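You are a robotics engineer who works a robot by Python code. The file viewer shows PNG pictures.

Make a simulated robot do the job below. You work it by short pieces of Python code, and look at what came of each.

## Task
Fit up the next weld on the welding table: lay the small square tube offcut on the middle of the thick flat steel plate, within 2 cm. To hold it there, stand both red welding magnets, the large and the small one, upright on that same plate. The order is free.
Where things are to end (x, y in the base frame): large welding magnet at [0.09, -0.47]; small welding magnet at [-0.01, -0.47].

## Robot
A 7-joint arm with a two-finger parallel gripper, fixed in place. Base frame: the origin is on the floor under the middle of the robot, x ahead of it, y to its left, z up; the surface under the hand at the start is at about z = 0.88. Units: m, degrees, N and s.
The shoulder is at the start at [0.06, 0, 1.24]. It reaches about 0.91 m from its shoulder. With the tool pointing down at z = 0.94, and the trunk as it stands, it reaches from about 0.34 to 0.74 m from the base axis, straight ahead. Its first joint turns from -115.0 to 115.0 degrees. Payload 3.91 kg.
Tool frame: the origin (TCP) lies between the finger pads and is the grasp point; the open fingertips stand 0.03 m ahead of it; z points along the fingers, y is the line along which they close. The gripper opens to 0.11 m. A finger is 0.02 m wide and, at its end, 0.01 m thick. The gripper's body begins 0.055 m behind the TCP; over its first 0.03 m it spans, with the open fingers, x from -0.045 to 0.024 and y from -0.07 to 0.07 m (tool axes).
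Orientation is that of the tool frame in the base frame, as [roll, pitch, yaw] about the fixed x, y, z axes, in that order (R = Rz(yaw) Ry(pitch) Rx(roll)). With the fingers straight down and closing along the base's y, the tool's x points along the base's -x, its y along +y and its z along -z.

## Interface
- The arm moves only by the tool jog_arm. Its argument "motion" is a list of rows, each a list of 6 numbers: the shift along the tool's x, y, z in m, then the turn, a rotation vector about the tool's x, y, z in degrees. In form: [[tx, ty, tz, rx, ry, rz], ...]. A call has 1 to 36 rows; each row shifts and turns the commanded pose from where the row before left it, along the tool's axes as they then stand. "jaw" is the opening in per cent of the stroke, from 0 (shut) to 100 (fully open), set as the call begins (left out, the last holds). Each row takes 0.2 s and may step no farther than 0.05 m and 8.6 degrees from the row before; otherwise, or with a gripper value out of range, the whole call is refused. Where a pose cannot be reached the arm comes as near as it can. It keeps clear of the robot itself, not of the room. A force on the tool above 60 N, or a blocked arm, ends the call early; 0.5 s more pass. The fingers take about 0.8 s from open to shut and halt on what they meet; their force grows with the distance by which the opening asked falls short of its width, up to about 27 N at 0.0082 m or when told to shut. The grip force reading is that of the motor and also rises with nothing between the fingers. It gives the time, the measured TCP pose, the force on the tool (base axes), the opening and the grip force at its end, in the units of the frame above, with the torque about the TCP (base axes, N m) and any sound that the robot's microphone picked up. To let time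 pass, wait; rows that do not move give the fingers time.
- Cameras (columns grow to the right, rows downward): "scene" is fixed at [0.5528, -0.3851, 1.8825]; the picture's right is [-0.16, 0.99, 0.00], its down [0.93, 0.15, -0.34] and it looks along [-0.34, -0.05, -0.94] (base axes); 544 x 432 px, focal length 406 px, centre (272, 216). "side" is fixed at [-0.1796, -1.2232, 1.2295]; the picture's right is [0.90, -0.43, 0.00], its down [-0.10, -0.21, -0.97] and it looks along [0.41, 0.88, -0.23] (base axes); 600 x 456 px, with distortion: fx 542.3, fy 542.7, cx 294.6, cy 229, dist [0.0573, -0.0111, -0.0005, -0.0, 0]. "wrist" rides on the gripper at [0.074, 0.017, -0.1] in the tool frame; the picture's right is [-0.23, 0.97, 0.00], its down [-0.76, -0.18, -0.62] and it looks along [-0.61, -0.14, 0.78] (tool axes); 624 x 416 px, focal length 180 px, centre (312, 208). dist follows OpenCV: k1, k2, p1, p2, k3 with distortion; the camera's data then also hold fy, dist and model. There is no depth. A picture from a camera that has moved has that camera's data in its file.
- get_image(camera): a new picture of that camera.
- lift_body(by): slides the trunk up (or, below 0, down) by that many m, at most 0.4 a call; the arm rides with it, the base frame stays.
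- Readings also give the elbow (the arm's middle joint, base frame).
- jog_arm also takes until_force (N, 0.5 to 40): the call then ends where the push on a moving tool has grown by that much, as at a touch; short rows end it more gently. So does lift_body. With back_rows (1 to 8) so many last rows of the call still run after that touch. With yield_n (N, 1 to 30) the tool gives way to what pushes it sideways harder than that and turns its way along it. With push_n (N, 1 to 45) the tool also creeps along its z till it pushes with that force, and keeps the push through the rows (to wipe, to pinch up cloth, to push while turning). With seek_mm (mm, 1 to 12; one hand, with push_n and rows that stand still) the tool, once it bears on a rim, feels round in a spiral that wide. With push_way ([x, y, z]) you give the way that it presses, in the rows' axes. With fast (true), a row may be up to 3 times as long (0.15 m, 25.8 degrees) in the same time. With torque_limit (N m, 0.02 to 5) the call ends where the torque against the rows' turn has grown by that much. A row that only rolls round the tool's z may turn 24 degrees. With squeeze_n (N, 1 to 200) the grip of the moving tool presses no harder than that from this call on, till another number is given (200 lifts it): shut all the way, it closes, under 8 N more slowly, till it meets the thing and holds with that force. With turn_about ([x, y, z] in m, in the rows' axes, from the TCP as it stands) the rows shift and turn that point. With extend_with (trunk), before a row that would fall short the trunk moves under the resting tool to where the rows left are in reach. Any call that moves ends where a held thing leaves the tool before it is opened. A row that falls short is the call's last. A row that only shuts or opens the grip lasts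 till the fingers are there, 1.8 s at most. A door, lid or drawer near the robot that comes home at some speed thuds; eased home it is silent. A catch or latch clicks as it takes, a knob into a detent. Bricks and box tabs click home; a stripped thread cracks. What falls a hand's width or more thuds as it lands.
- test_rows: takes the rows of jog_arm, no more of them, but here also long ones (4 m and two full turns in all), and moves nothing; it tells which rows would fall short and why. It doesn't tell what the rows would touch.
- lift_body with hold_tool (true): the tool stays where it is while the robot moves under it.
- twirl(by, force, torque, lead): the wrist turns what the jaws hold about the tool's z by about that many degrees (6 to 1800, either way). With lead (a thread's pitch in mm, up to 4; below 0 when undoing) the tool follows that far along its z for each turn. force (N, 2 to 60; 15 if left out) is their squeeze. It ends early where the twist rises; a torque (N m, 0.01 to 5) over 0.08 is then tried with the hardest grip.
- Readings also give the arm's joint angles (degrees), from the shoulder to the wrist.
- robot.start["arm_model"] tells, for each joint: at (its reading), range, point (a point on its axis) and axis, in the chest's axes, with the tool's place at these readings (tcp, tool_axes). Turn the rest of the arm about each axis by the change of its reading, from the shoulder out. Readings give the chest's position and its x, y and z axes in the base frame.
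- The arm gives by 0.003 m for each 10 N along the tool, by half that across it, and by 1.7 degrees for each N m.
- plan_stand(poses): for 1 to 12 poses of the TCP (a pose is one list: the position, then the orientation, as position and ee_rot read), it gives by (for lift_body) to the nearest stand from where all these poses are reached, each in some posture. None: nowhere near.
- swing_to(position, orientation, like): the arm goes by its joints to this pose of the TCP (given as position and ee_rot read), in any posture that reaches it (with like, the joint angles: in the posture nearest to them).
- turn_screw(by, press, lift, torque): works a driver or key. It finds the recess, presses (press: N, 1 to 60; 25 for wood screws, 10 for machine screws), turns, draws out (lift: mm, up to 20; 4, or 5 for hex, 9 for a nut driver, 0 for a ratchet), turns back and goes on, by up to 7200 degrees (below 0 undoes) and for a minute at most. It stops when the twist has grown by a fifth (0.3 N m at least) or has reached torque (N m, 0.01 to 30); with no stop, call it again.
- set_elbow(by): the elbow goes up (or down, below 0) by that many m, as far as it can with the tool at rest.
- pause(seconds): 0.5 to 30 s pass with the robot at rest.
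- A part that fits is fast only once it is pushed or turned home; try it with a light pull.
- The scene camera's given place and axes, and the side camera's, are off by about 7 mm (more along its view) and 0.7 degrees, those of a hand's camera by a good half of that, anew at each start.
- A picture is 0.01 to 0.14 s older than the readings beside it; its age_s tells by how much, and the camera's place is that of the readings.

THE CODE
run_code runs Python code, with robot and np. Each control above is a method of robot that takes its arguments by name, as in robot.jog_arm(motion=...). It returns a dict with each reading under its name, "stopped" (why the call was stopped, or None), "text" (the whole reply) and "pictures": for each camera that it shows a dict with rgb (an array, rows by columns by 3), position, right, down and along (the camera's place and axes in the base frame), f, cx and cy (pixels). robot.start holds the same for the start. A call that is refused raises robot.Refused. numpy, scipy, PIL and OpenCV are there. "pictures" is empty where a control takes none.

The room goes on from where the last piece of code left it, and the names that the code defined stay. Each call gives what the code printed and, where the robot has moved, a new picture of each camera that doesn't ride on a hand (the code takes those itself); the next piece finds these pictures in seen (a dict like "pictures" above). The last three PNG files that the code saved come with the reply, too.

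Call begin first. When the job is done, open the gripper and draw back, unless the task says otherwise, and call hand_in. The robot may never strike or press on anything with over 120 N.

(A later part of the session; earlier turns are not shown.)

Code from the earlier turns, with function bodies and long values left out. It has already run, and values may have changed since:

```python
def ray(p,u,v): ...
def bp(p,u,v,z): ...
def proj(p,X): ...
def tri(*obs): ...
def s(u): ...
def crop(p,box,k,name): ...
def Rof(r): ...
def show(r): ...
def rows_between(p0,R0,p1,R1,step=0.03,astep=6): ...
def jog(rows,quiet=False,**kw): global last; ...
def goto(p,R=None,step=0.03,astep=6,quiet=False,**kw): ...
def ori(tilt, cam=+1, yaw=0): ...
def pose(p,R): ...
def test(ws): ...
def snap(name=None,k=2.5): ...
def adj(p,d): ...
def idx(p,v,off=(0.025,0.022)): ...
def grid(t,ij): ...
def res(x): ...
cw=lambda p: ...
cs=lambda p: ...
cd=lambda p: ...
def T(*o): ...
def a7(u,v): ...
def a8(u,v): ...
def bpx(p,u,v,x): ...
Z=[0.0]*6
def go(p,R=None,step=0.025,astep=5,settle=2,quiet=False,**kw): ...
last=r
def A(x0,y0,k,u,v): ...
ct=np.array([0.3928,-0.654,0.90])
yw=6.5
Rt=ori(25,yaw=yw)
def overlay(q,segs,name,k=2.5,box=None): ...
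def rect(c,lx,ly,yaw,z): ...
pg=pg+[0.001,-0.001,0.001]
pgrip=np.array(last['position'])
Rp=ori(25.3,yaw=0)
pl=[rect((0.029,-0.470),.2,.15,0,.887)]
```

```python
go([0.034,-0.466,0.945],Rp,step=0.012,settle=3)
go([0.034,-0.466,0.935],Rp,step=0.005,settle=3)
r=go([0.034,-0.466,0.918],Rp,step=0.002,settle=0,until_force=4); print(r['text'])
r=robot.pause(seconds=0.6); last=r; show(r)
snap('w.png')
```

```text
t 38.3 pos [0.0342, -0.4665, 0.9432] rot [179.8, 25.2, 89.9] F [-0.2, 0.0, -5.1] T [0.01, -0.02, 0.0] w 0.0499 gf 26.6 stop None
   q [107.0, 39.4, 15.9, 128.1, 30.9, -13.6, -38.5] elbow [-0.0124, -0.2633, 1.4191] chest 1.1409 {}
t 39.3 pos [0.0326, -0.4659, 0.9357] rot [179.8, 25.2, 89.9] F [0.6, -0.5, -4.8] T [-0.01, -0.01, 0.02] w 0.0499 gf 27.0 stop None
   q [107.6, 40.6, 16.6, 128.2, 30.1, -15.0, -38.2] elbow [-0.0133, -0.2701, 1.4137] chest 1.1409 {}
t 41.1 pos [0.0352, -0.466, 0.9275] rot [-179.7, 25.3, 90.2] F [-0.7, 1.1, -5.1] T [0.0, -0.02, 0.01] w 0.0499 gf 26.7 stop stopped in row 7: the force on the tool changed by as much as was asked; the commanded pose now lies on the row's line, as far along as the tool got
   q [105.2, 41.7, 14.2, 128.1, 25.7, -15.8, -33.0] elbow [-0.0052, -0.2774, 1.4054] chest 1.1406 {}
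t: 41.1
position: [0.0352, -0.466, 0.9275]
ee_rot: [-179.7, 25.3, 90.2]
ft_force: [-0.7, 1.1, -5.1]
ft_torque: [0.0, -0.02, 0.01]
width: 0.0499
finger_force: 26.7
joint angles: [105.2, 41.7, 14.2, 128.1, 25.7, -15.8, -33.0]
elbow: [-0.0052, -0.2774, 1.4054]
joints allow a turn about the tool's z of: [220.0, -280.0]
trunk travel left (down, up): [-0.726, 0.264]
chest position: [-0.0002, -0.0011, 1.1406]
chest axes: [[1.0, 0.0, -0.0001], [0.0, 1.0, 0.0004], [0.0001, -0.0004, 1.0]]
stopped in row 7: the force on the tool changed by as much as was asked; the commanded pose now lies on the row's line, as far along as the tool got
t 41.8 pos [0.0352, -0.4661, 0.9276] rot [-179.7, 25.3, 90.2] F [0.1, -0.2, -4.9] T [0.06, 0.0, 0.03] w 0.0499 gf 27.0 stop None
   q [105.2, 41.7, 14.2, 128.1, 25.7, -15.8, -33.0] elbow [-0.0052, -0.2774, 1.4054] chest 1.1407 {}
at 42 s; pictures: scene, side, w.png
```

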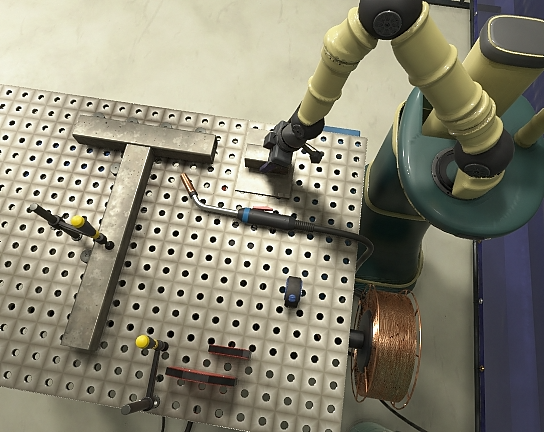

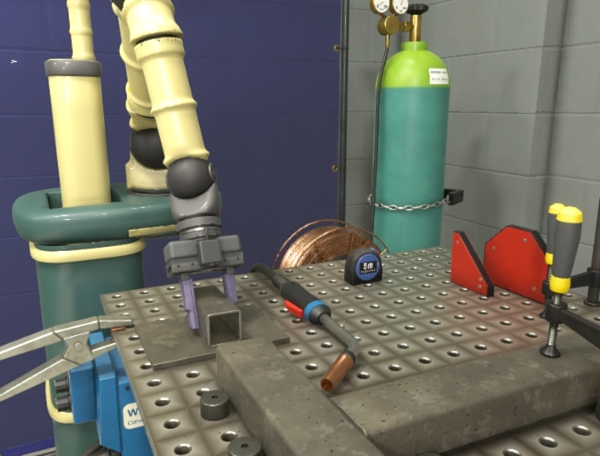

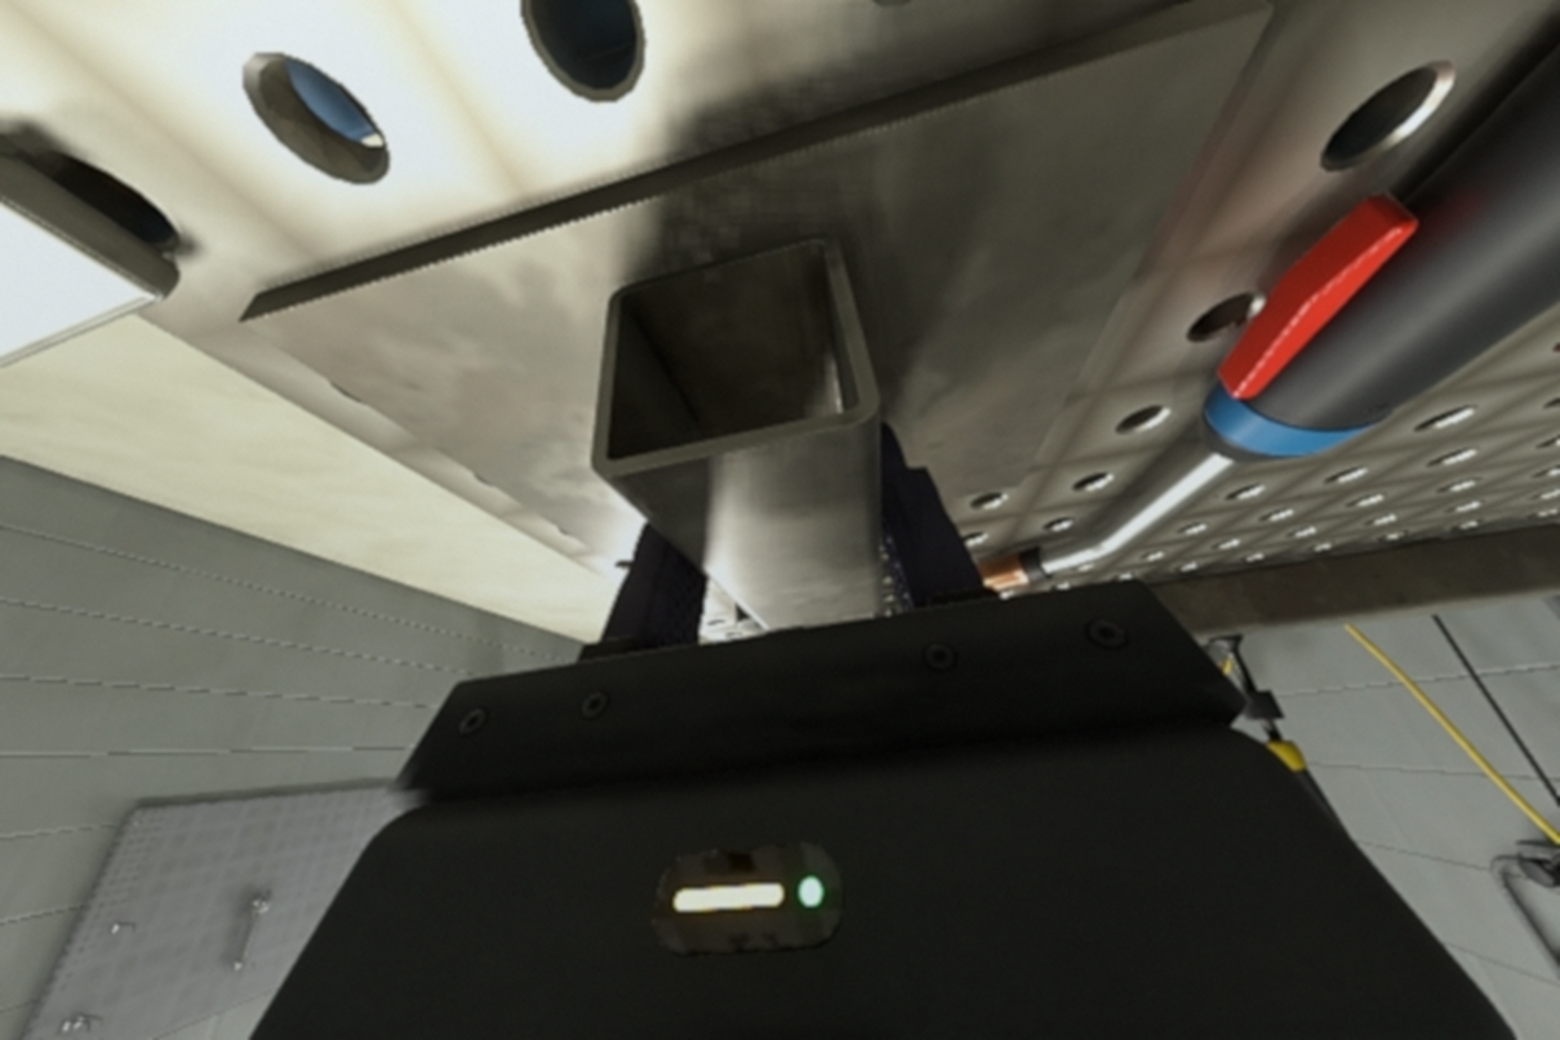

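```python
def shift(d,n=1,settle=3,**kw):
    v=Rof(last).inv().apply(np.array(d,float)/n)
    return jog([[float(a) for a in v]+[0,0,0]]*n+[Z]*settle,**kw)
for i in range(5):
    r=shift([0,0,-0.001],settle=4)
    if r['mean force'][2]>-1.0: break
print(r['mean force'])
if r['mean force'][2]>-1.0:
    jog([Z]*5,jaw=68)
    shift([0,0.015,0.07],n=6)
    snap('w.png')
```

```text
t 42.8 pos [0.0349, -0.4658, 0.9266] rot [-179.8, 25.3, 90.2] F [0.3, -0.1, -1.8] T [-0.15, -0.09, 0.02] w 0.0499 gf 26.5 stop None
   q [105.4, 41.8, 14.3, 128.1, 25.4, -15.8, -33.0] elbow [-0.0052, -0.2768, 1.4042] chest 1.1407 {}
t 43.9 pos [0.0351, -0.4662, 0.9266] rot [-179.8, 25.4, 90.2] F [0.0, -0.4, -1.8] T [0.18, -0.02, 0.06] w 0.0499 gf 27.3 stop None
   q [105.4, 41.8, 14.4, 128.0, 25.4, -15.9, -33.0] elbow [-0.0052, -0.2768, 1.4042] chest 1.1407 {}
t 45.0 pos [0.0346, -0.4659, 0.9261] rot [-179.9, 25.6, 90.1] F [-1.6, 0.2, 0.9] T [0.27, -0.1, 0.04] w 0.0499 gf 27.2 stop None
   q [105.6, 41.9, 14.5, 128.0, 25.3, -16.0, -32.9] elbow [-0.01, -0.2801, 1.4038] chest 1.1407 {}
[-0.65, 0.22, -0.35]
t 46.8 pos [0.0348, -0.4662, 0.9259] rot [-179.9, 25.4, 90.1] F [0.8, -0.1, -0.4] T [0.0, -0.01, 0.0] w 0.0749 gf 0.1 stop None
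   q [105.4, 41.9, 14.4, 127.9, 25.3, -15.8, -32.9] elbow [-0.0056, -0.2806, 1.4073] chest 1.1407 {}
t 48.9 pos [0.0344, -0.4505, 0.9944] rot [-179.9, 25.4, 90.1] F [0.5, 0.0, -0.4] T [-0.02, 0.02, -0.02] w 0.0749 gf 0.1 stop None
   q [102.2, 29.8, 9.9, 130.8, 27.6, -6.3, -32.9] elbow [0.0173, -0.2213, 1.4601] chest 1.1407 {}
at 49 s; pictures: scene, side, w.png
```

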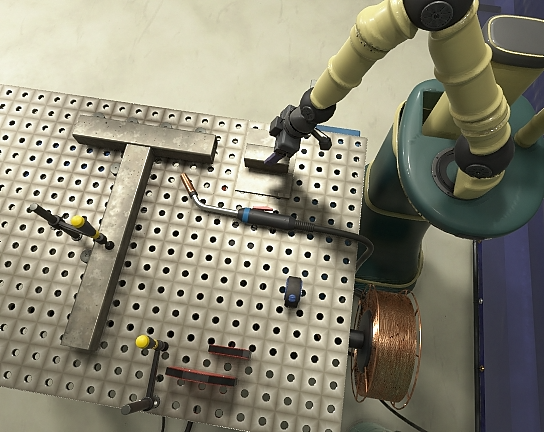

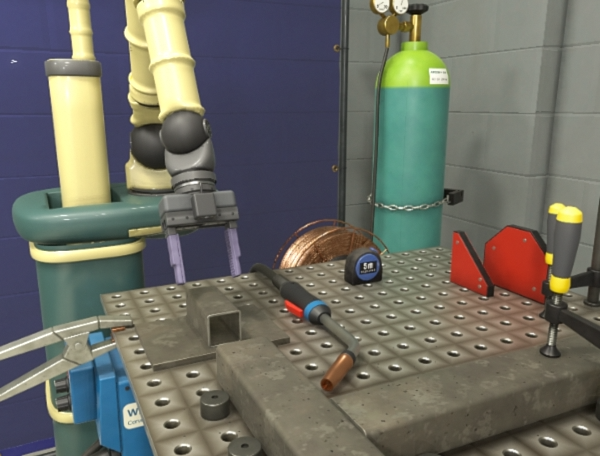

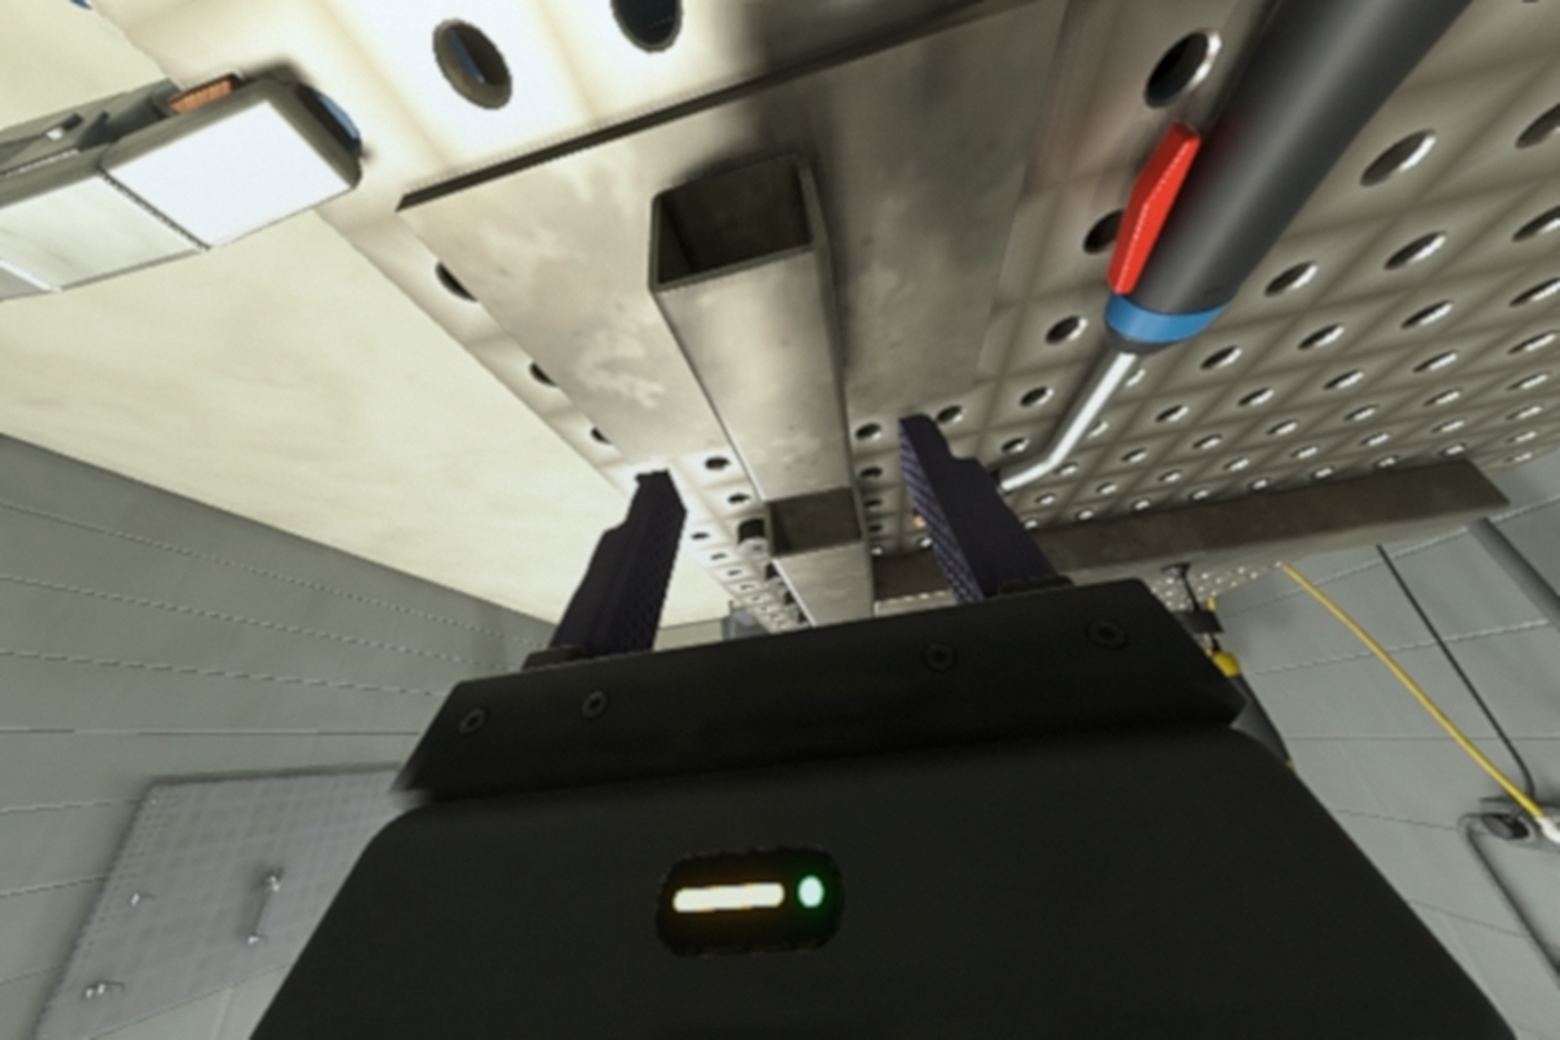

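```python
def prof(x,pts): return [np.array([x,y,z]) for y,z in pts]
SM=[(-0.424,0.878),(-0.524,0.878),(-0.524,0.898),(-0.442,0.978),(-0.424,0.978)]
LM=[(-0.447,0.878),(-0.597,0.878),(-0.597,0.955),(-0.551,0.999),(-0.497,0.999),(-0.447,0.953)]
Rs=ori(22,yaw=0); zs=Rs.apply([0,0,1]); ps=np.array([0.541,-0.445,0.965])
test([([0.10,-0.45,1.09],Rs),([0.5,-0.40,1.09],Rs),(ps-0.07*zs,Rs),(ps,Rs)])
go([0.10,-0.45,1.09],Rs,settle=0,quiet=True,jaw=42)
go([0.50,-0.40,1.09],Rs,step=0.03,settle=0,quiet=True)
go(ps-0.07*zs,Rs,step=0.015,settle=4)
overlay(cw(snap()),[prof(0.5335,SM),prof(0.548,SM),prof(0.594,LM),prof(0.609,LM)],'w.png')
```

```text
7 every row is in reach
t 56.8 pos [0.5416, -0.4194, 1.0294] rot [-180.0, 22.4, 89.7] F [-0.3, 0.1, -0.2] T [0.02, 0.0, -0.06] w 0.0462 gf 0.0 stop None
   q [12.9, 55.5, -42.6, 77.1, 23.4, 43.6, 38.9] elbow [0.3816, -0.1005, 1.3373] chest 1.1406 {}
at 57 s; pictures: scene, side, w.png
```

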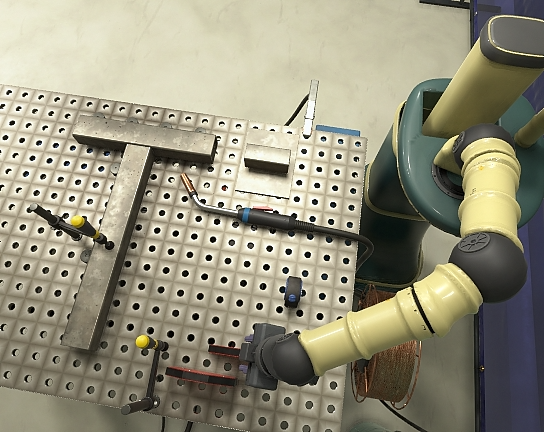

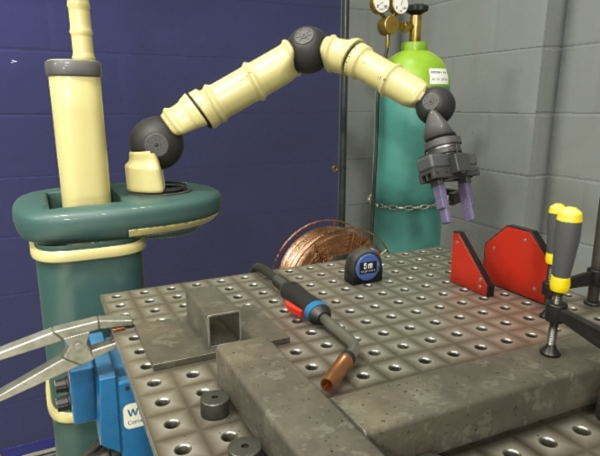

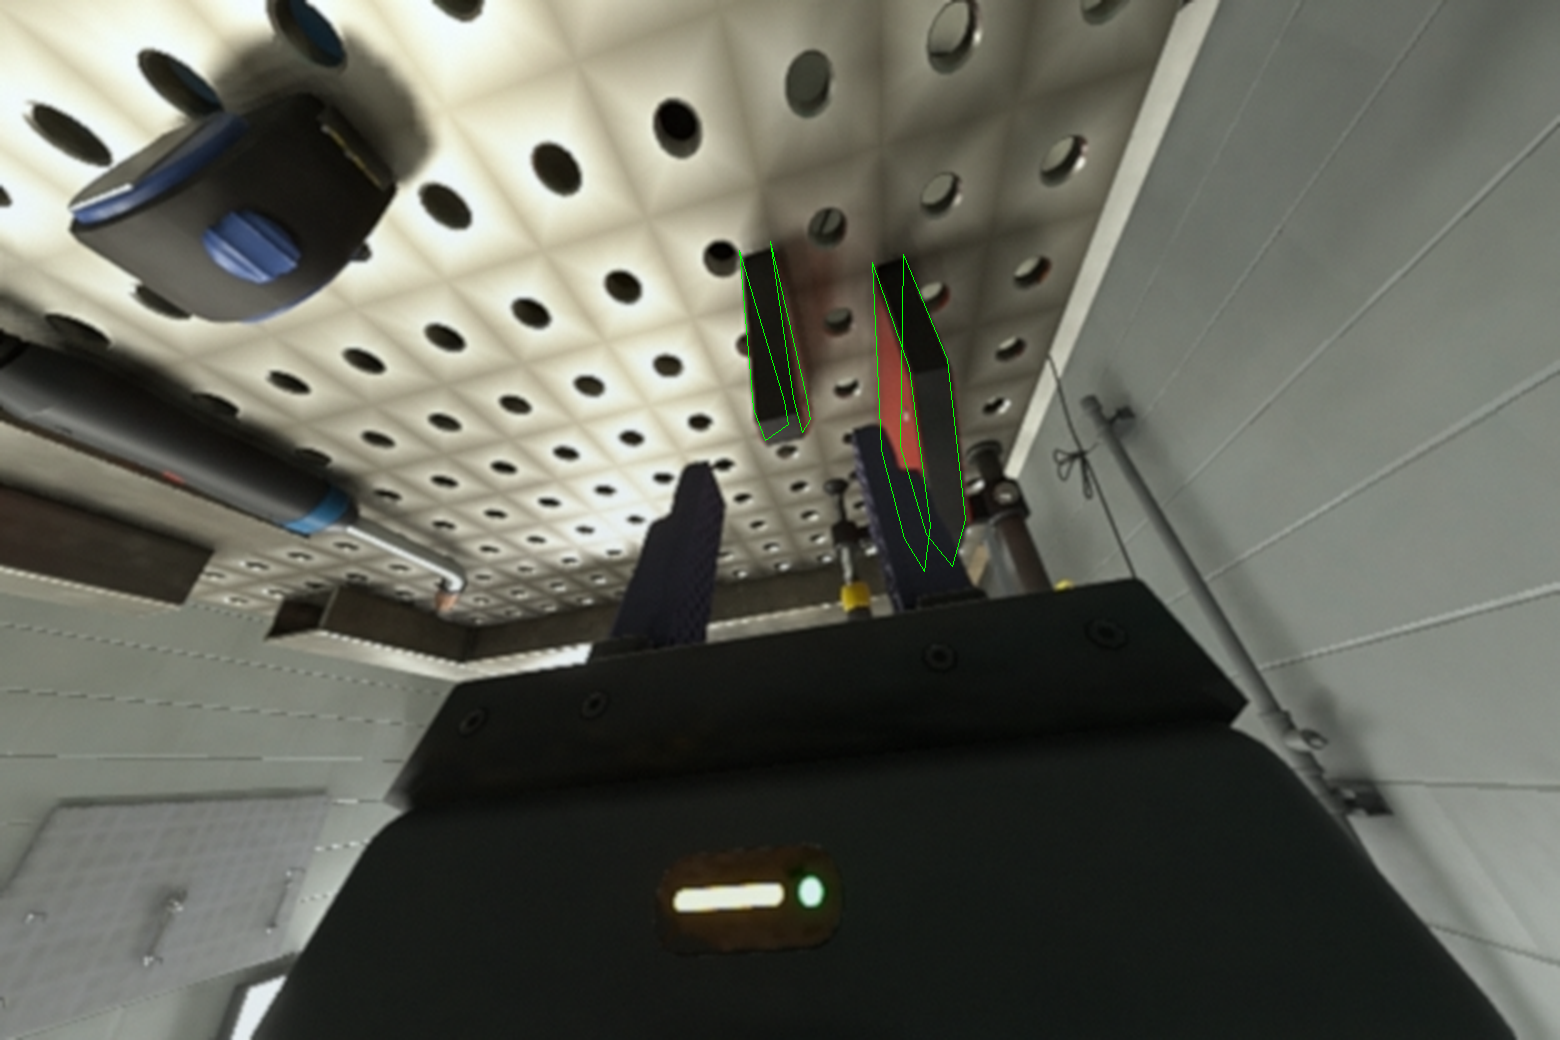

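```python
ps=np.array([0.541,-0.446,0.967])
go(ps,Rs,step=0.01,until_force=6,settle=3)
overlay(cw(snap()),[prof(0.5335,SM),prof(0.548,SM)],'w.png')
overlay(cd(robot.get_image(camera='side')['pictures']['side']),[],'b.png',k=6,box=(400,150,580,320))
```

```text
t 60.3 pos [0.5376, -0.4444, 0.9668] rot [-179.9, 21.9, 90.2] F [0.4, -0.5, 0.0] T [-0.01, 0.02, 0.02] w 0.0462 gf 0.1 stop None
   q [17.7, 61.6, -38.9, 74.6, 25.3, 38.9, 36.9] elbow [0.393, -0.1308, 1.3003] chest 1.1406 {}
at 60 s; pictures: scene, side, w.png, b.png
```

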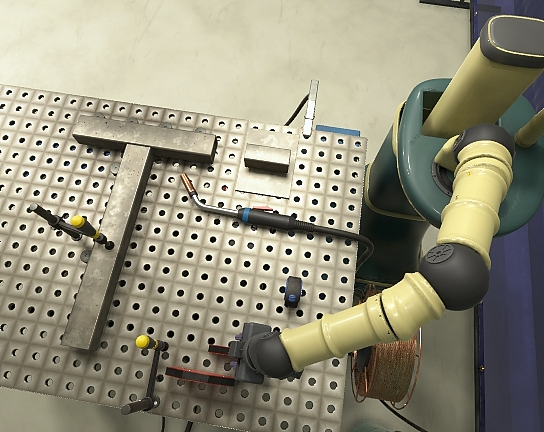

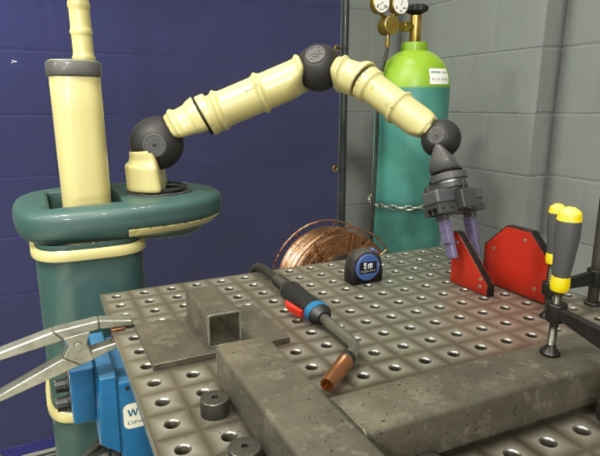

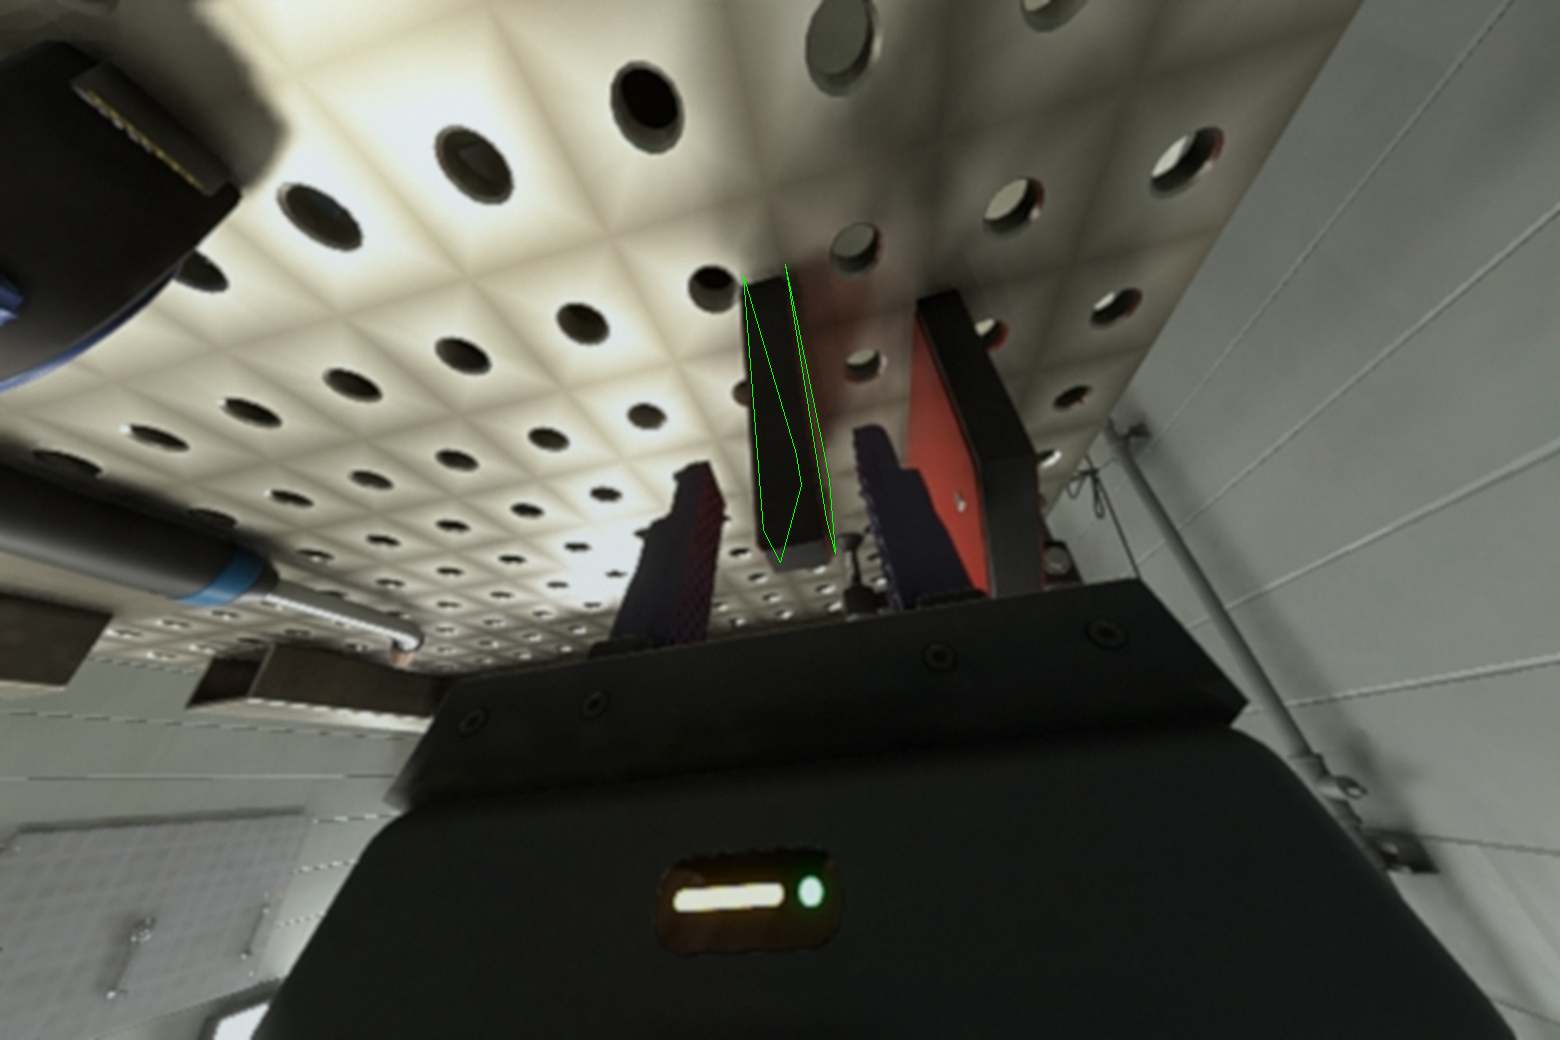

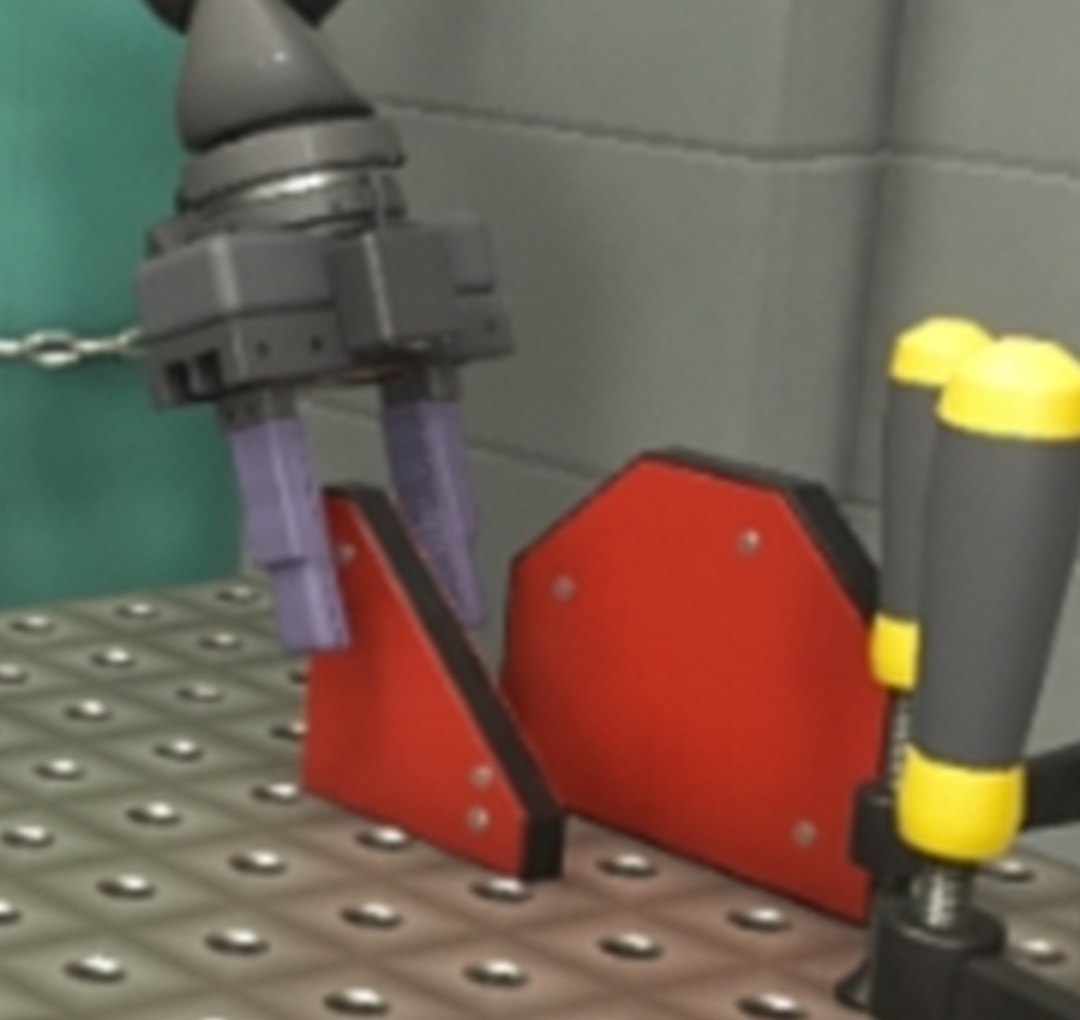

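```python
shift([0.0025,-0.003,0])
jog([Z]*6,jaw=0); print(last['mean force'])
gS=dict(last); S0=snap()
for i in range(6):
    r=shift([0,0,0.002],settle=3); print(r.get('mean force'))
    if r['stopped'] or r['ft_force'][2]<-18: break
S1=snap('w.png')
```

```text
t 61.2 pos [0.5417, -0.4479, 0.9676] rot [-179.9, 21.9, 90.2] F [-0.1, -0.5, 0.7] T [0.02, 0.01, 0.0] w 0.0462 gf 0.0 stop None
   q [18.0, 62.1, -38.9, 73.4, 25.2, 39.6, 37.2] elbow [0.3909, -0.1308, 1.2948] chest 1.1406 {}
t 63.0 pos [0.5418, -0.4475, 0.9666] rot [-180.0, 21.9, 90.1] F [2.4, 0.6, 0.2] T [-0.1, 0.02, -0.01] w 0.0153 gf 26.8 stop None
   q [18.0, 62.1, -38.9, 73.3, 25.3, 39.7, 37.3] elbow [0.3909, -0.1308, 1.2948] chest 1.1406 {}
[1.71, -0.19, 0.29]
t 64.0 pos [0.5401, -0.448, 0.9682] rot [-179.7, 21.8, 90.3] F [-0.3, -0.2, -2.1] T [0.06, 0.01, -0.04] w 0.0153 gf 27.5 stop None
   q [18.1, 61.9, -38.9, 73.3, 25.2, 40.0, 37.1] elbow [0.3921, -0.1326, 1.299] chest 1.1406 {}
[1.38, 0.44, -4.48]
t 64.8 pos [0.5424, -0.4492, 0.9728] rot [-179.7, 21.8, 90.3] F [0.1, -0.4, -2.8] T [0.08, -0.01, 0.0] w 0.0153 gf 26.8 stop None
   q [18.1, 61.8, -39.0, 73.0, 25.1, 40.4, 37.2] elbow [0.3917, -0.1318, 1.2985] chest 1.1406 {}
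[0.17, 0.05, -2.85]
t 65.8 pos [0.5406, -0.4488, 0.9737] rot [-179.7, 21.8, 90.3] F [-0.1, -0.4, -4.2] T [0.04, -0.02, 0.02] w 0.0153 gf 27.1 stop None
   q [18.1, 61.6, -39.1, 73.1, 25.0, 40.5, 37.1] elbow [0.3916, -0.1339, 1.3024] chest 1.1408 {}
[-0.09, 0.17, -2.91]
t 66.7 pos [0.541, -0.4481, 0.9759] rot [-179.8, 21.8, 90.3] F [0.9, -0.2, -2.7] T [0.04, 0.02, 0.01] w 0.0153 gf 26.9 stop None
   q [18.1, 61.5, -39.1, 72.9, 24.9, 40.7, 37.2] elbow [0.3888, -0.1316, 1.3011] chest 1.1408 {}
[-0.1, -0.05, -3.06]
t 67.6 pos [0.5412, -0.4481, 0.9778] rot [-179.8, 21.8, 90.3] F [1.3, 1.4, -3.2] T [0.02, -0.02, 0.01] w 0.0153 gf 26.9 stop None
   q [17.9, 61.2, -39.2, 73.2, 24.8, 40.7, 37.2] elbow [0.3911, -0.1318, 1.3022] chest 1.1408 {}
[-0.01, 0.41, -2.98]
t 68.7 pos [0.5413, -0.4474, 0.9798] rot [-179.8, 21.8, 90.3] F [0.3, 0.3, -2.3] T [0.05, -0.03, 0.02] w 0.0153 gf 26.5 stop None
   q [17.8, 60.9, -39.3, 73.3, 24.8, 40.9, 37.1] elbow [0.3866, -0.1315, 1.3031] chest 1.1408 {}
[0.18, -0.21, -3.15]
at 69 s; pictures: scene, side, w.png
```

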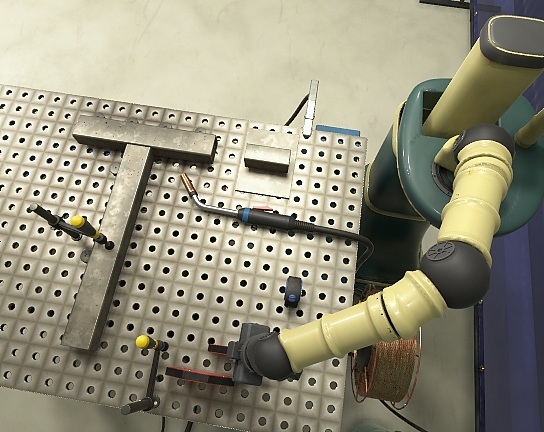

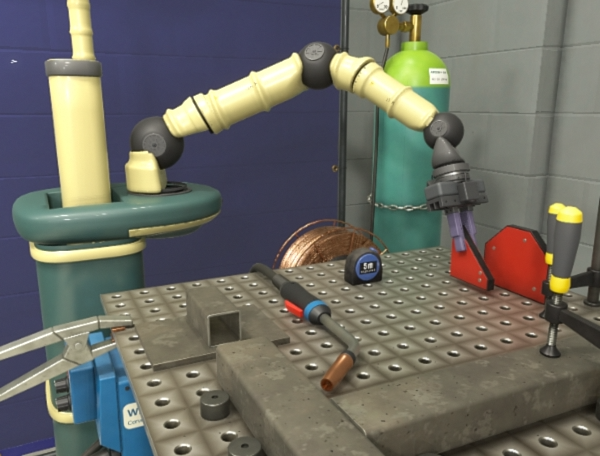

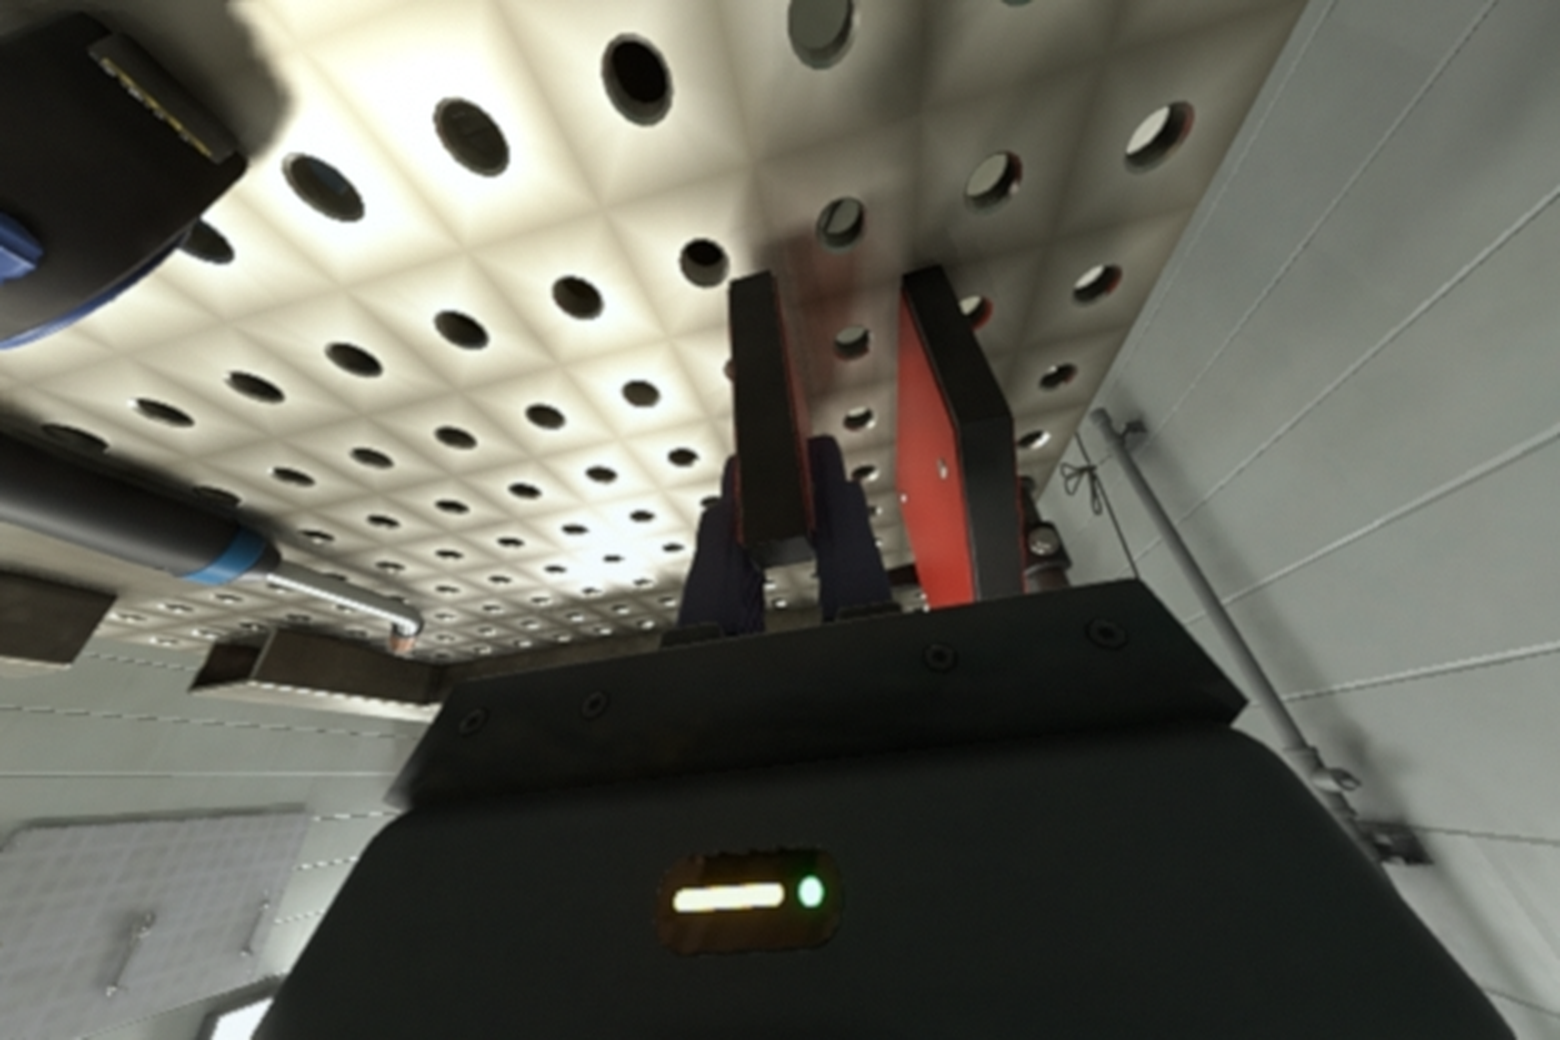

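```python
Rs=ori(21.9)
test([([0.535,-0.44,1.10],Rs),([-0.01,-0.446,1.10],Rs),([-0.01,-0.446,0.975],Rs)])
go([0.535,-0.44,1.10],Rs,step=0.015,settle=0,quiet=True)
go([-0.01,-0.446,1.10],Rs,step=0.02,settle=2)
go([-0.011,-0.446,1.045],Rs,step=0.012,settle=3)
tb=[rect((0.0348,-0.471),.05,.12,0,.938)]
def held(g,pts,xs):
    R0=Rof(g);R1=Rof(last)
    return [[np.array(last['position'])+(R1*R0.inv()).apply(X-np.array(g['position'])) for X in prof(x,pts)] for x in xs]
def views(segs):
    overlay(cw(snap()),segs,'w.png')
    overlay(cs(robot.get_image(camera='scene')['pictures']['scene']),segs,'a.png',k=6,box=(190,60,370,220))
    overlay(cd(robot.get_image(camera='side')['pictures']['side']),segs,'b.png',k=5,box=(80,170,340,400))
views(pl+tb+held(gS,SM,(0.534,0.5495)))
```

```text
9 every row is in reach
t 77.1 pos [-0.0102, -0.447, 1.1014] rot [-179.8, 21.9, 89.9] F [0.1, -0.1, -3.2] T [0.06, -0.02, 0.0] w 0.0153 gf 27.0 stop None
   q [79.9, 17.5, -24.7, 123.1, 31.9, 22.3, -39.9] elbow [0.068, -0.1496, 1.5019] chest 1.1407 {}
t 78.7 pos [-0.0096, -0.445, 1.0436] rot [179.7, 21.8, 90.1] F [-0.9, -0.4, -3.6] T [0.04, 0.01, 0.04] w 0.0153 gf 27.4 stop None
   q [92.2, 23.1, -10.5, 126.7, 44.0, 12.4, -53.1] elbow [0.0433, -0.186, 1.4823] chest 1.1407 {}
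at 79 s; pictures: scene, side, w.png, a.png, b.png
```

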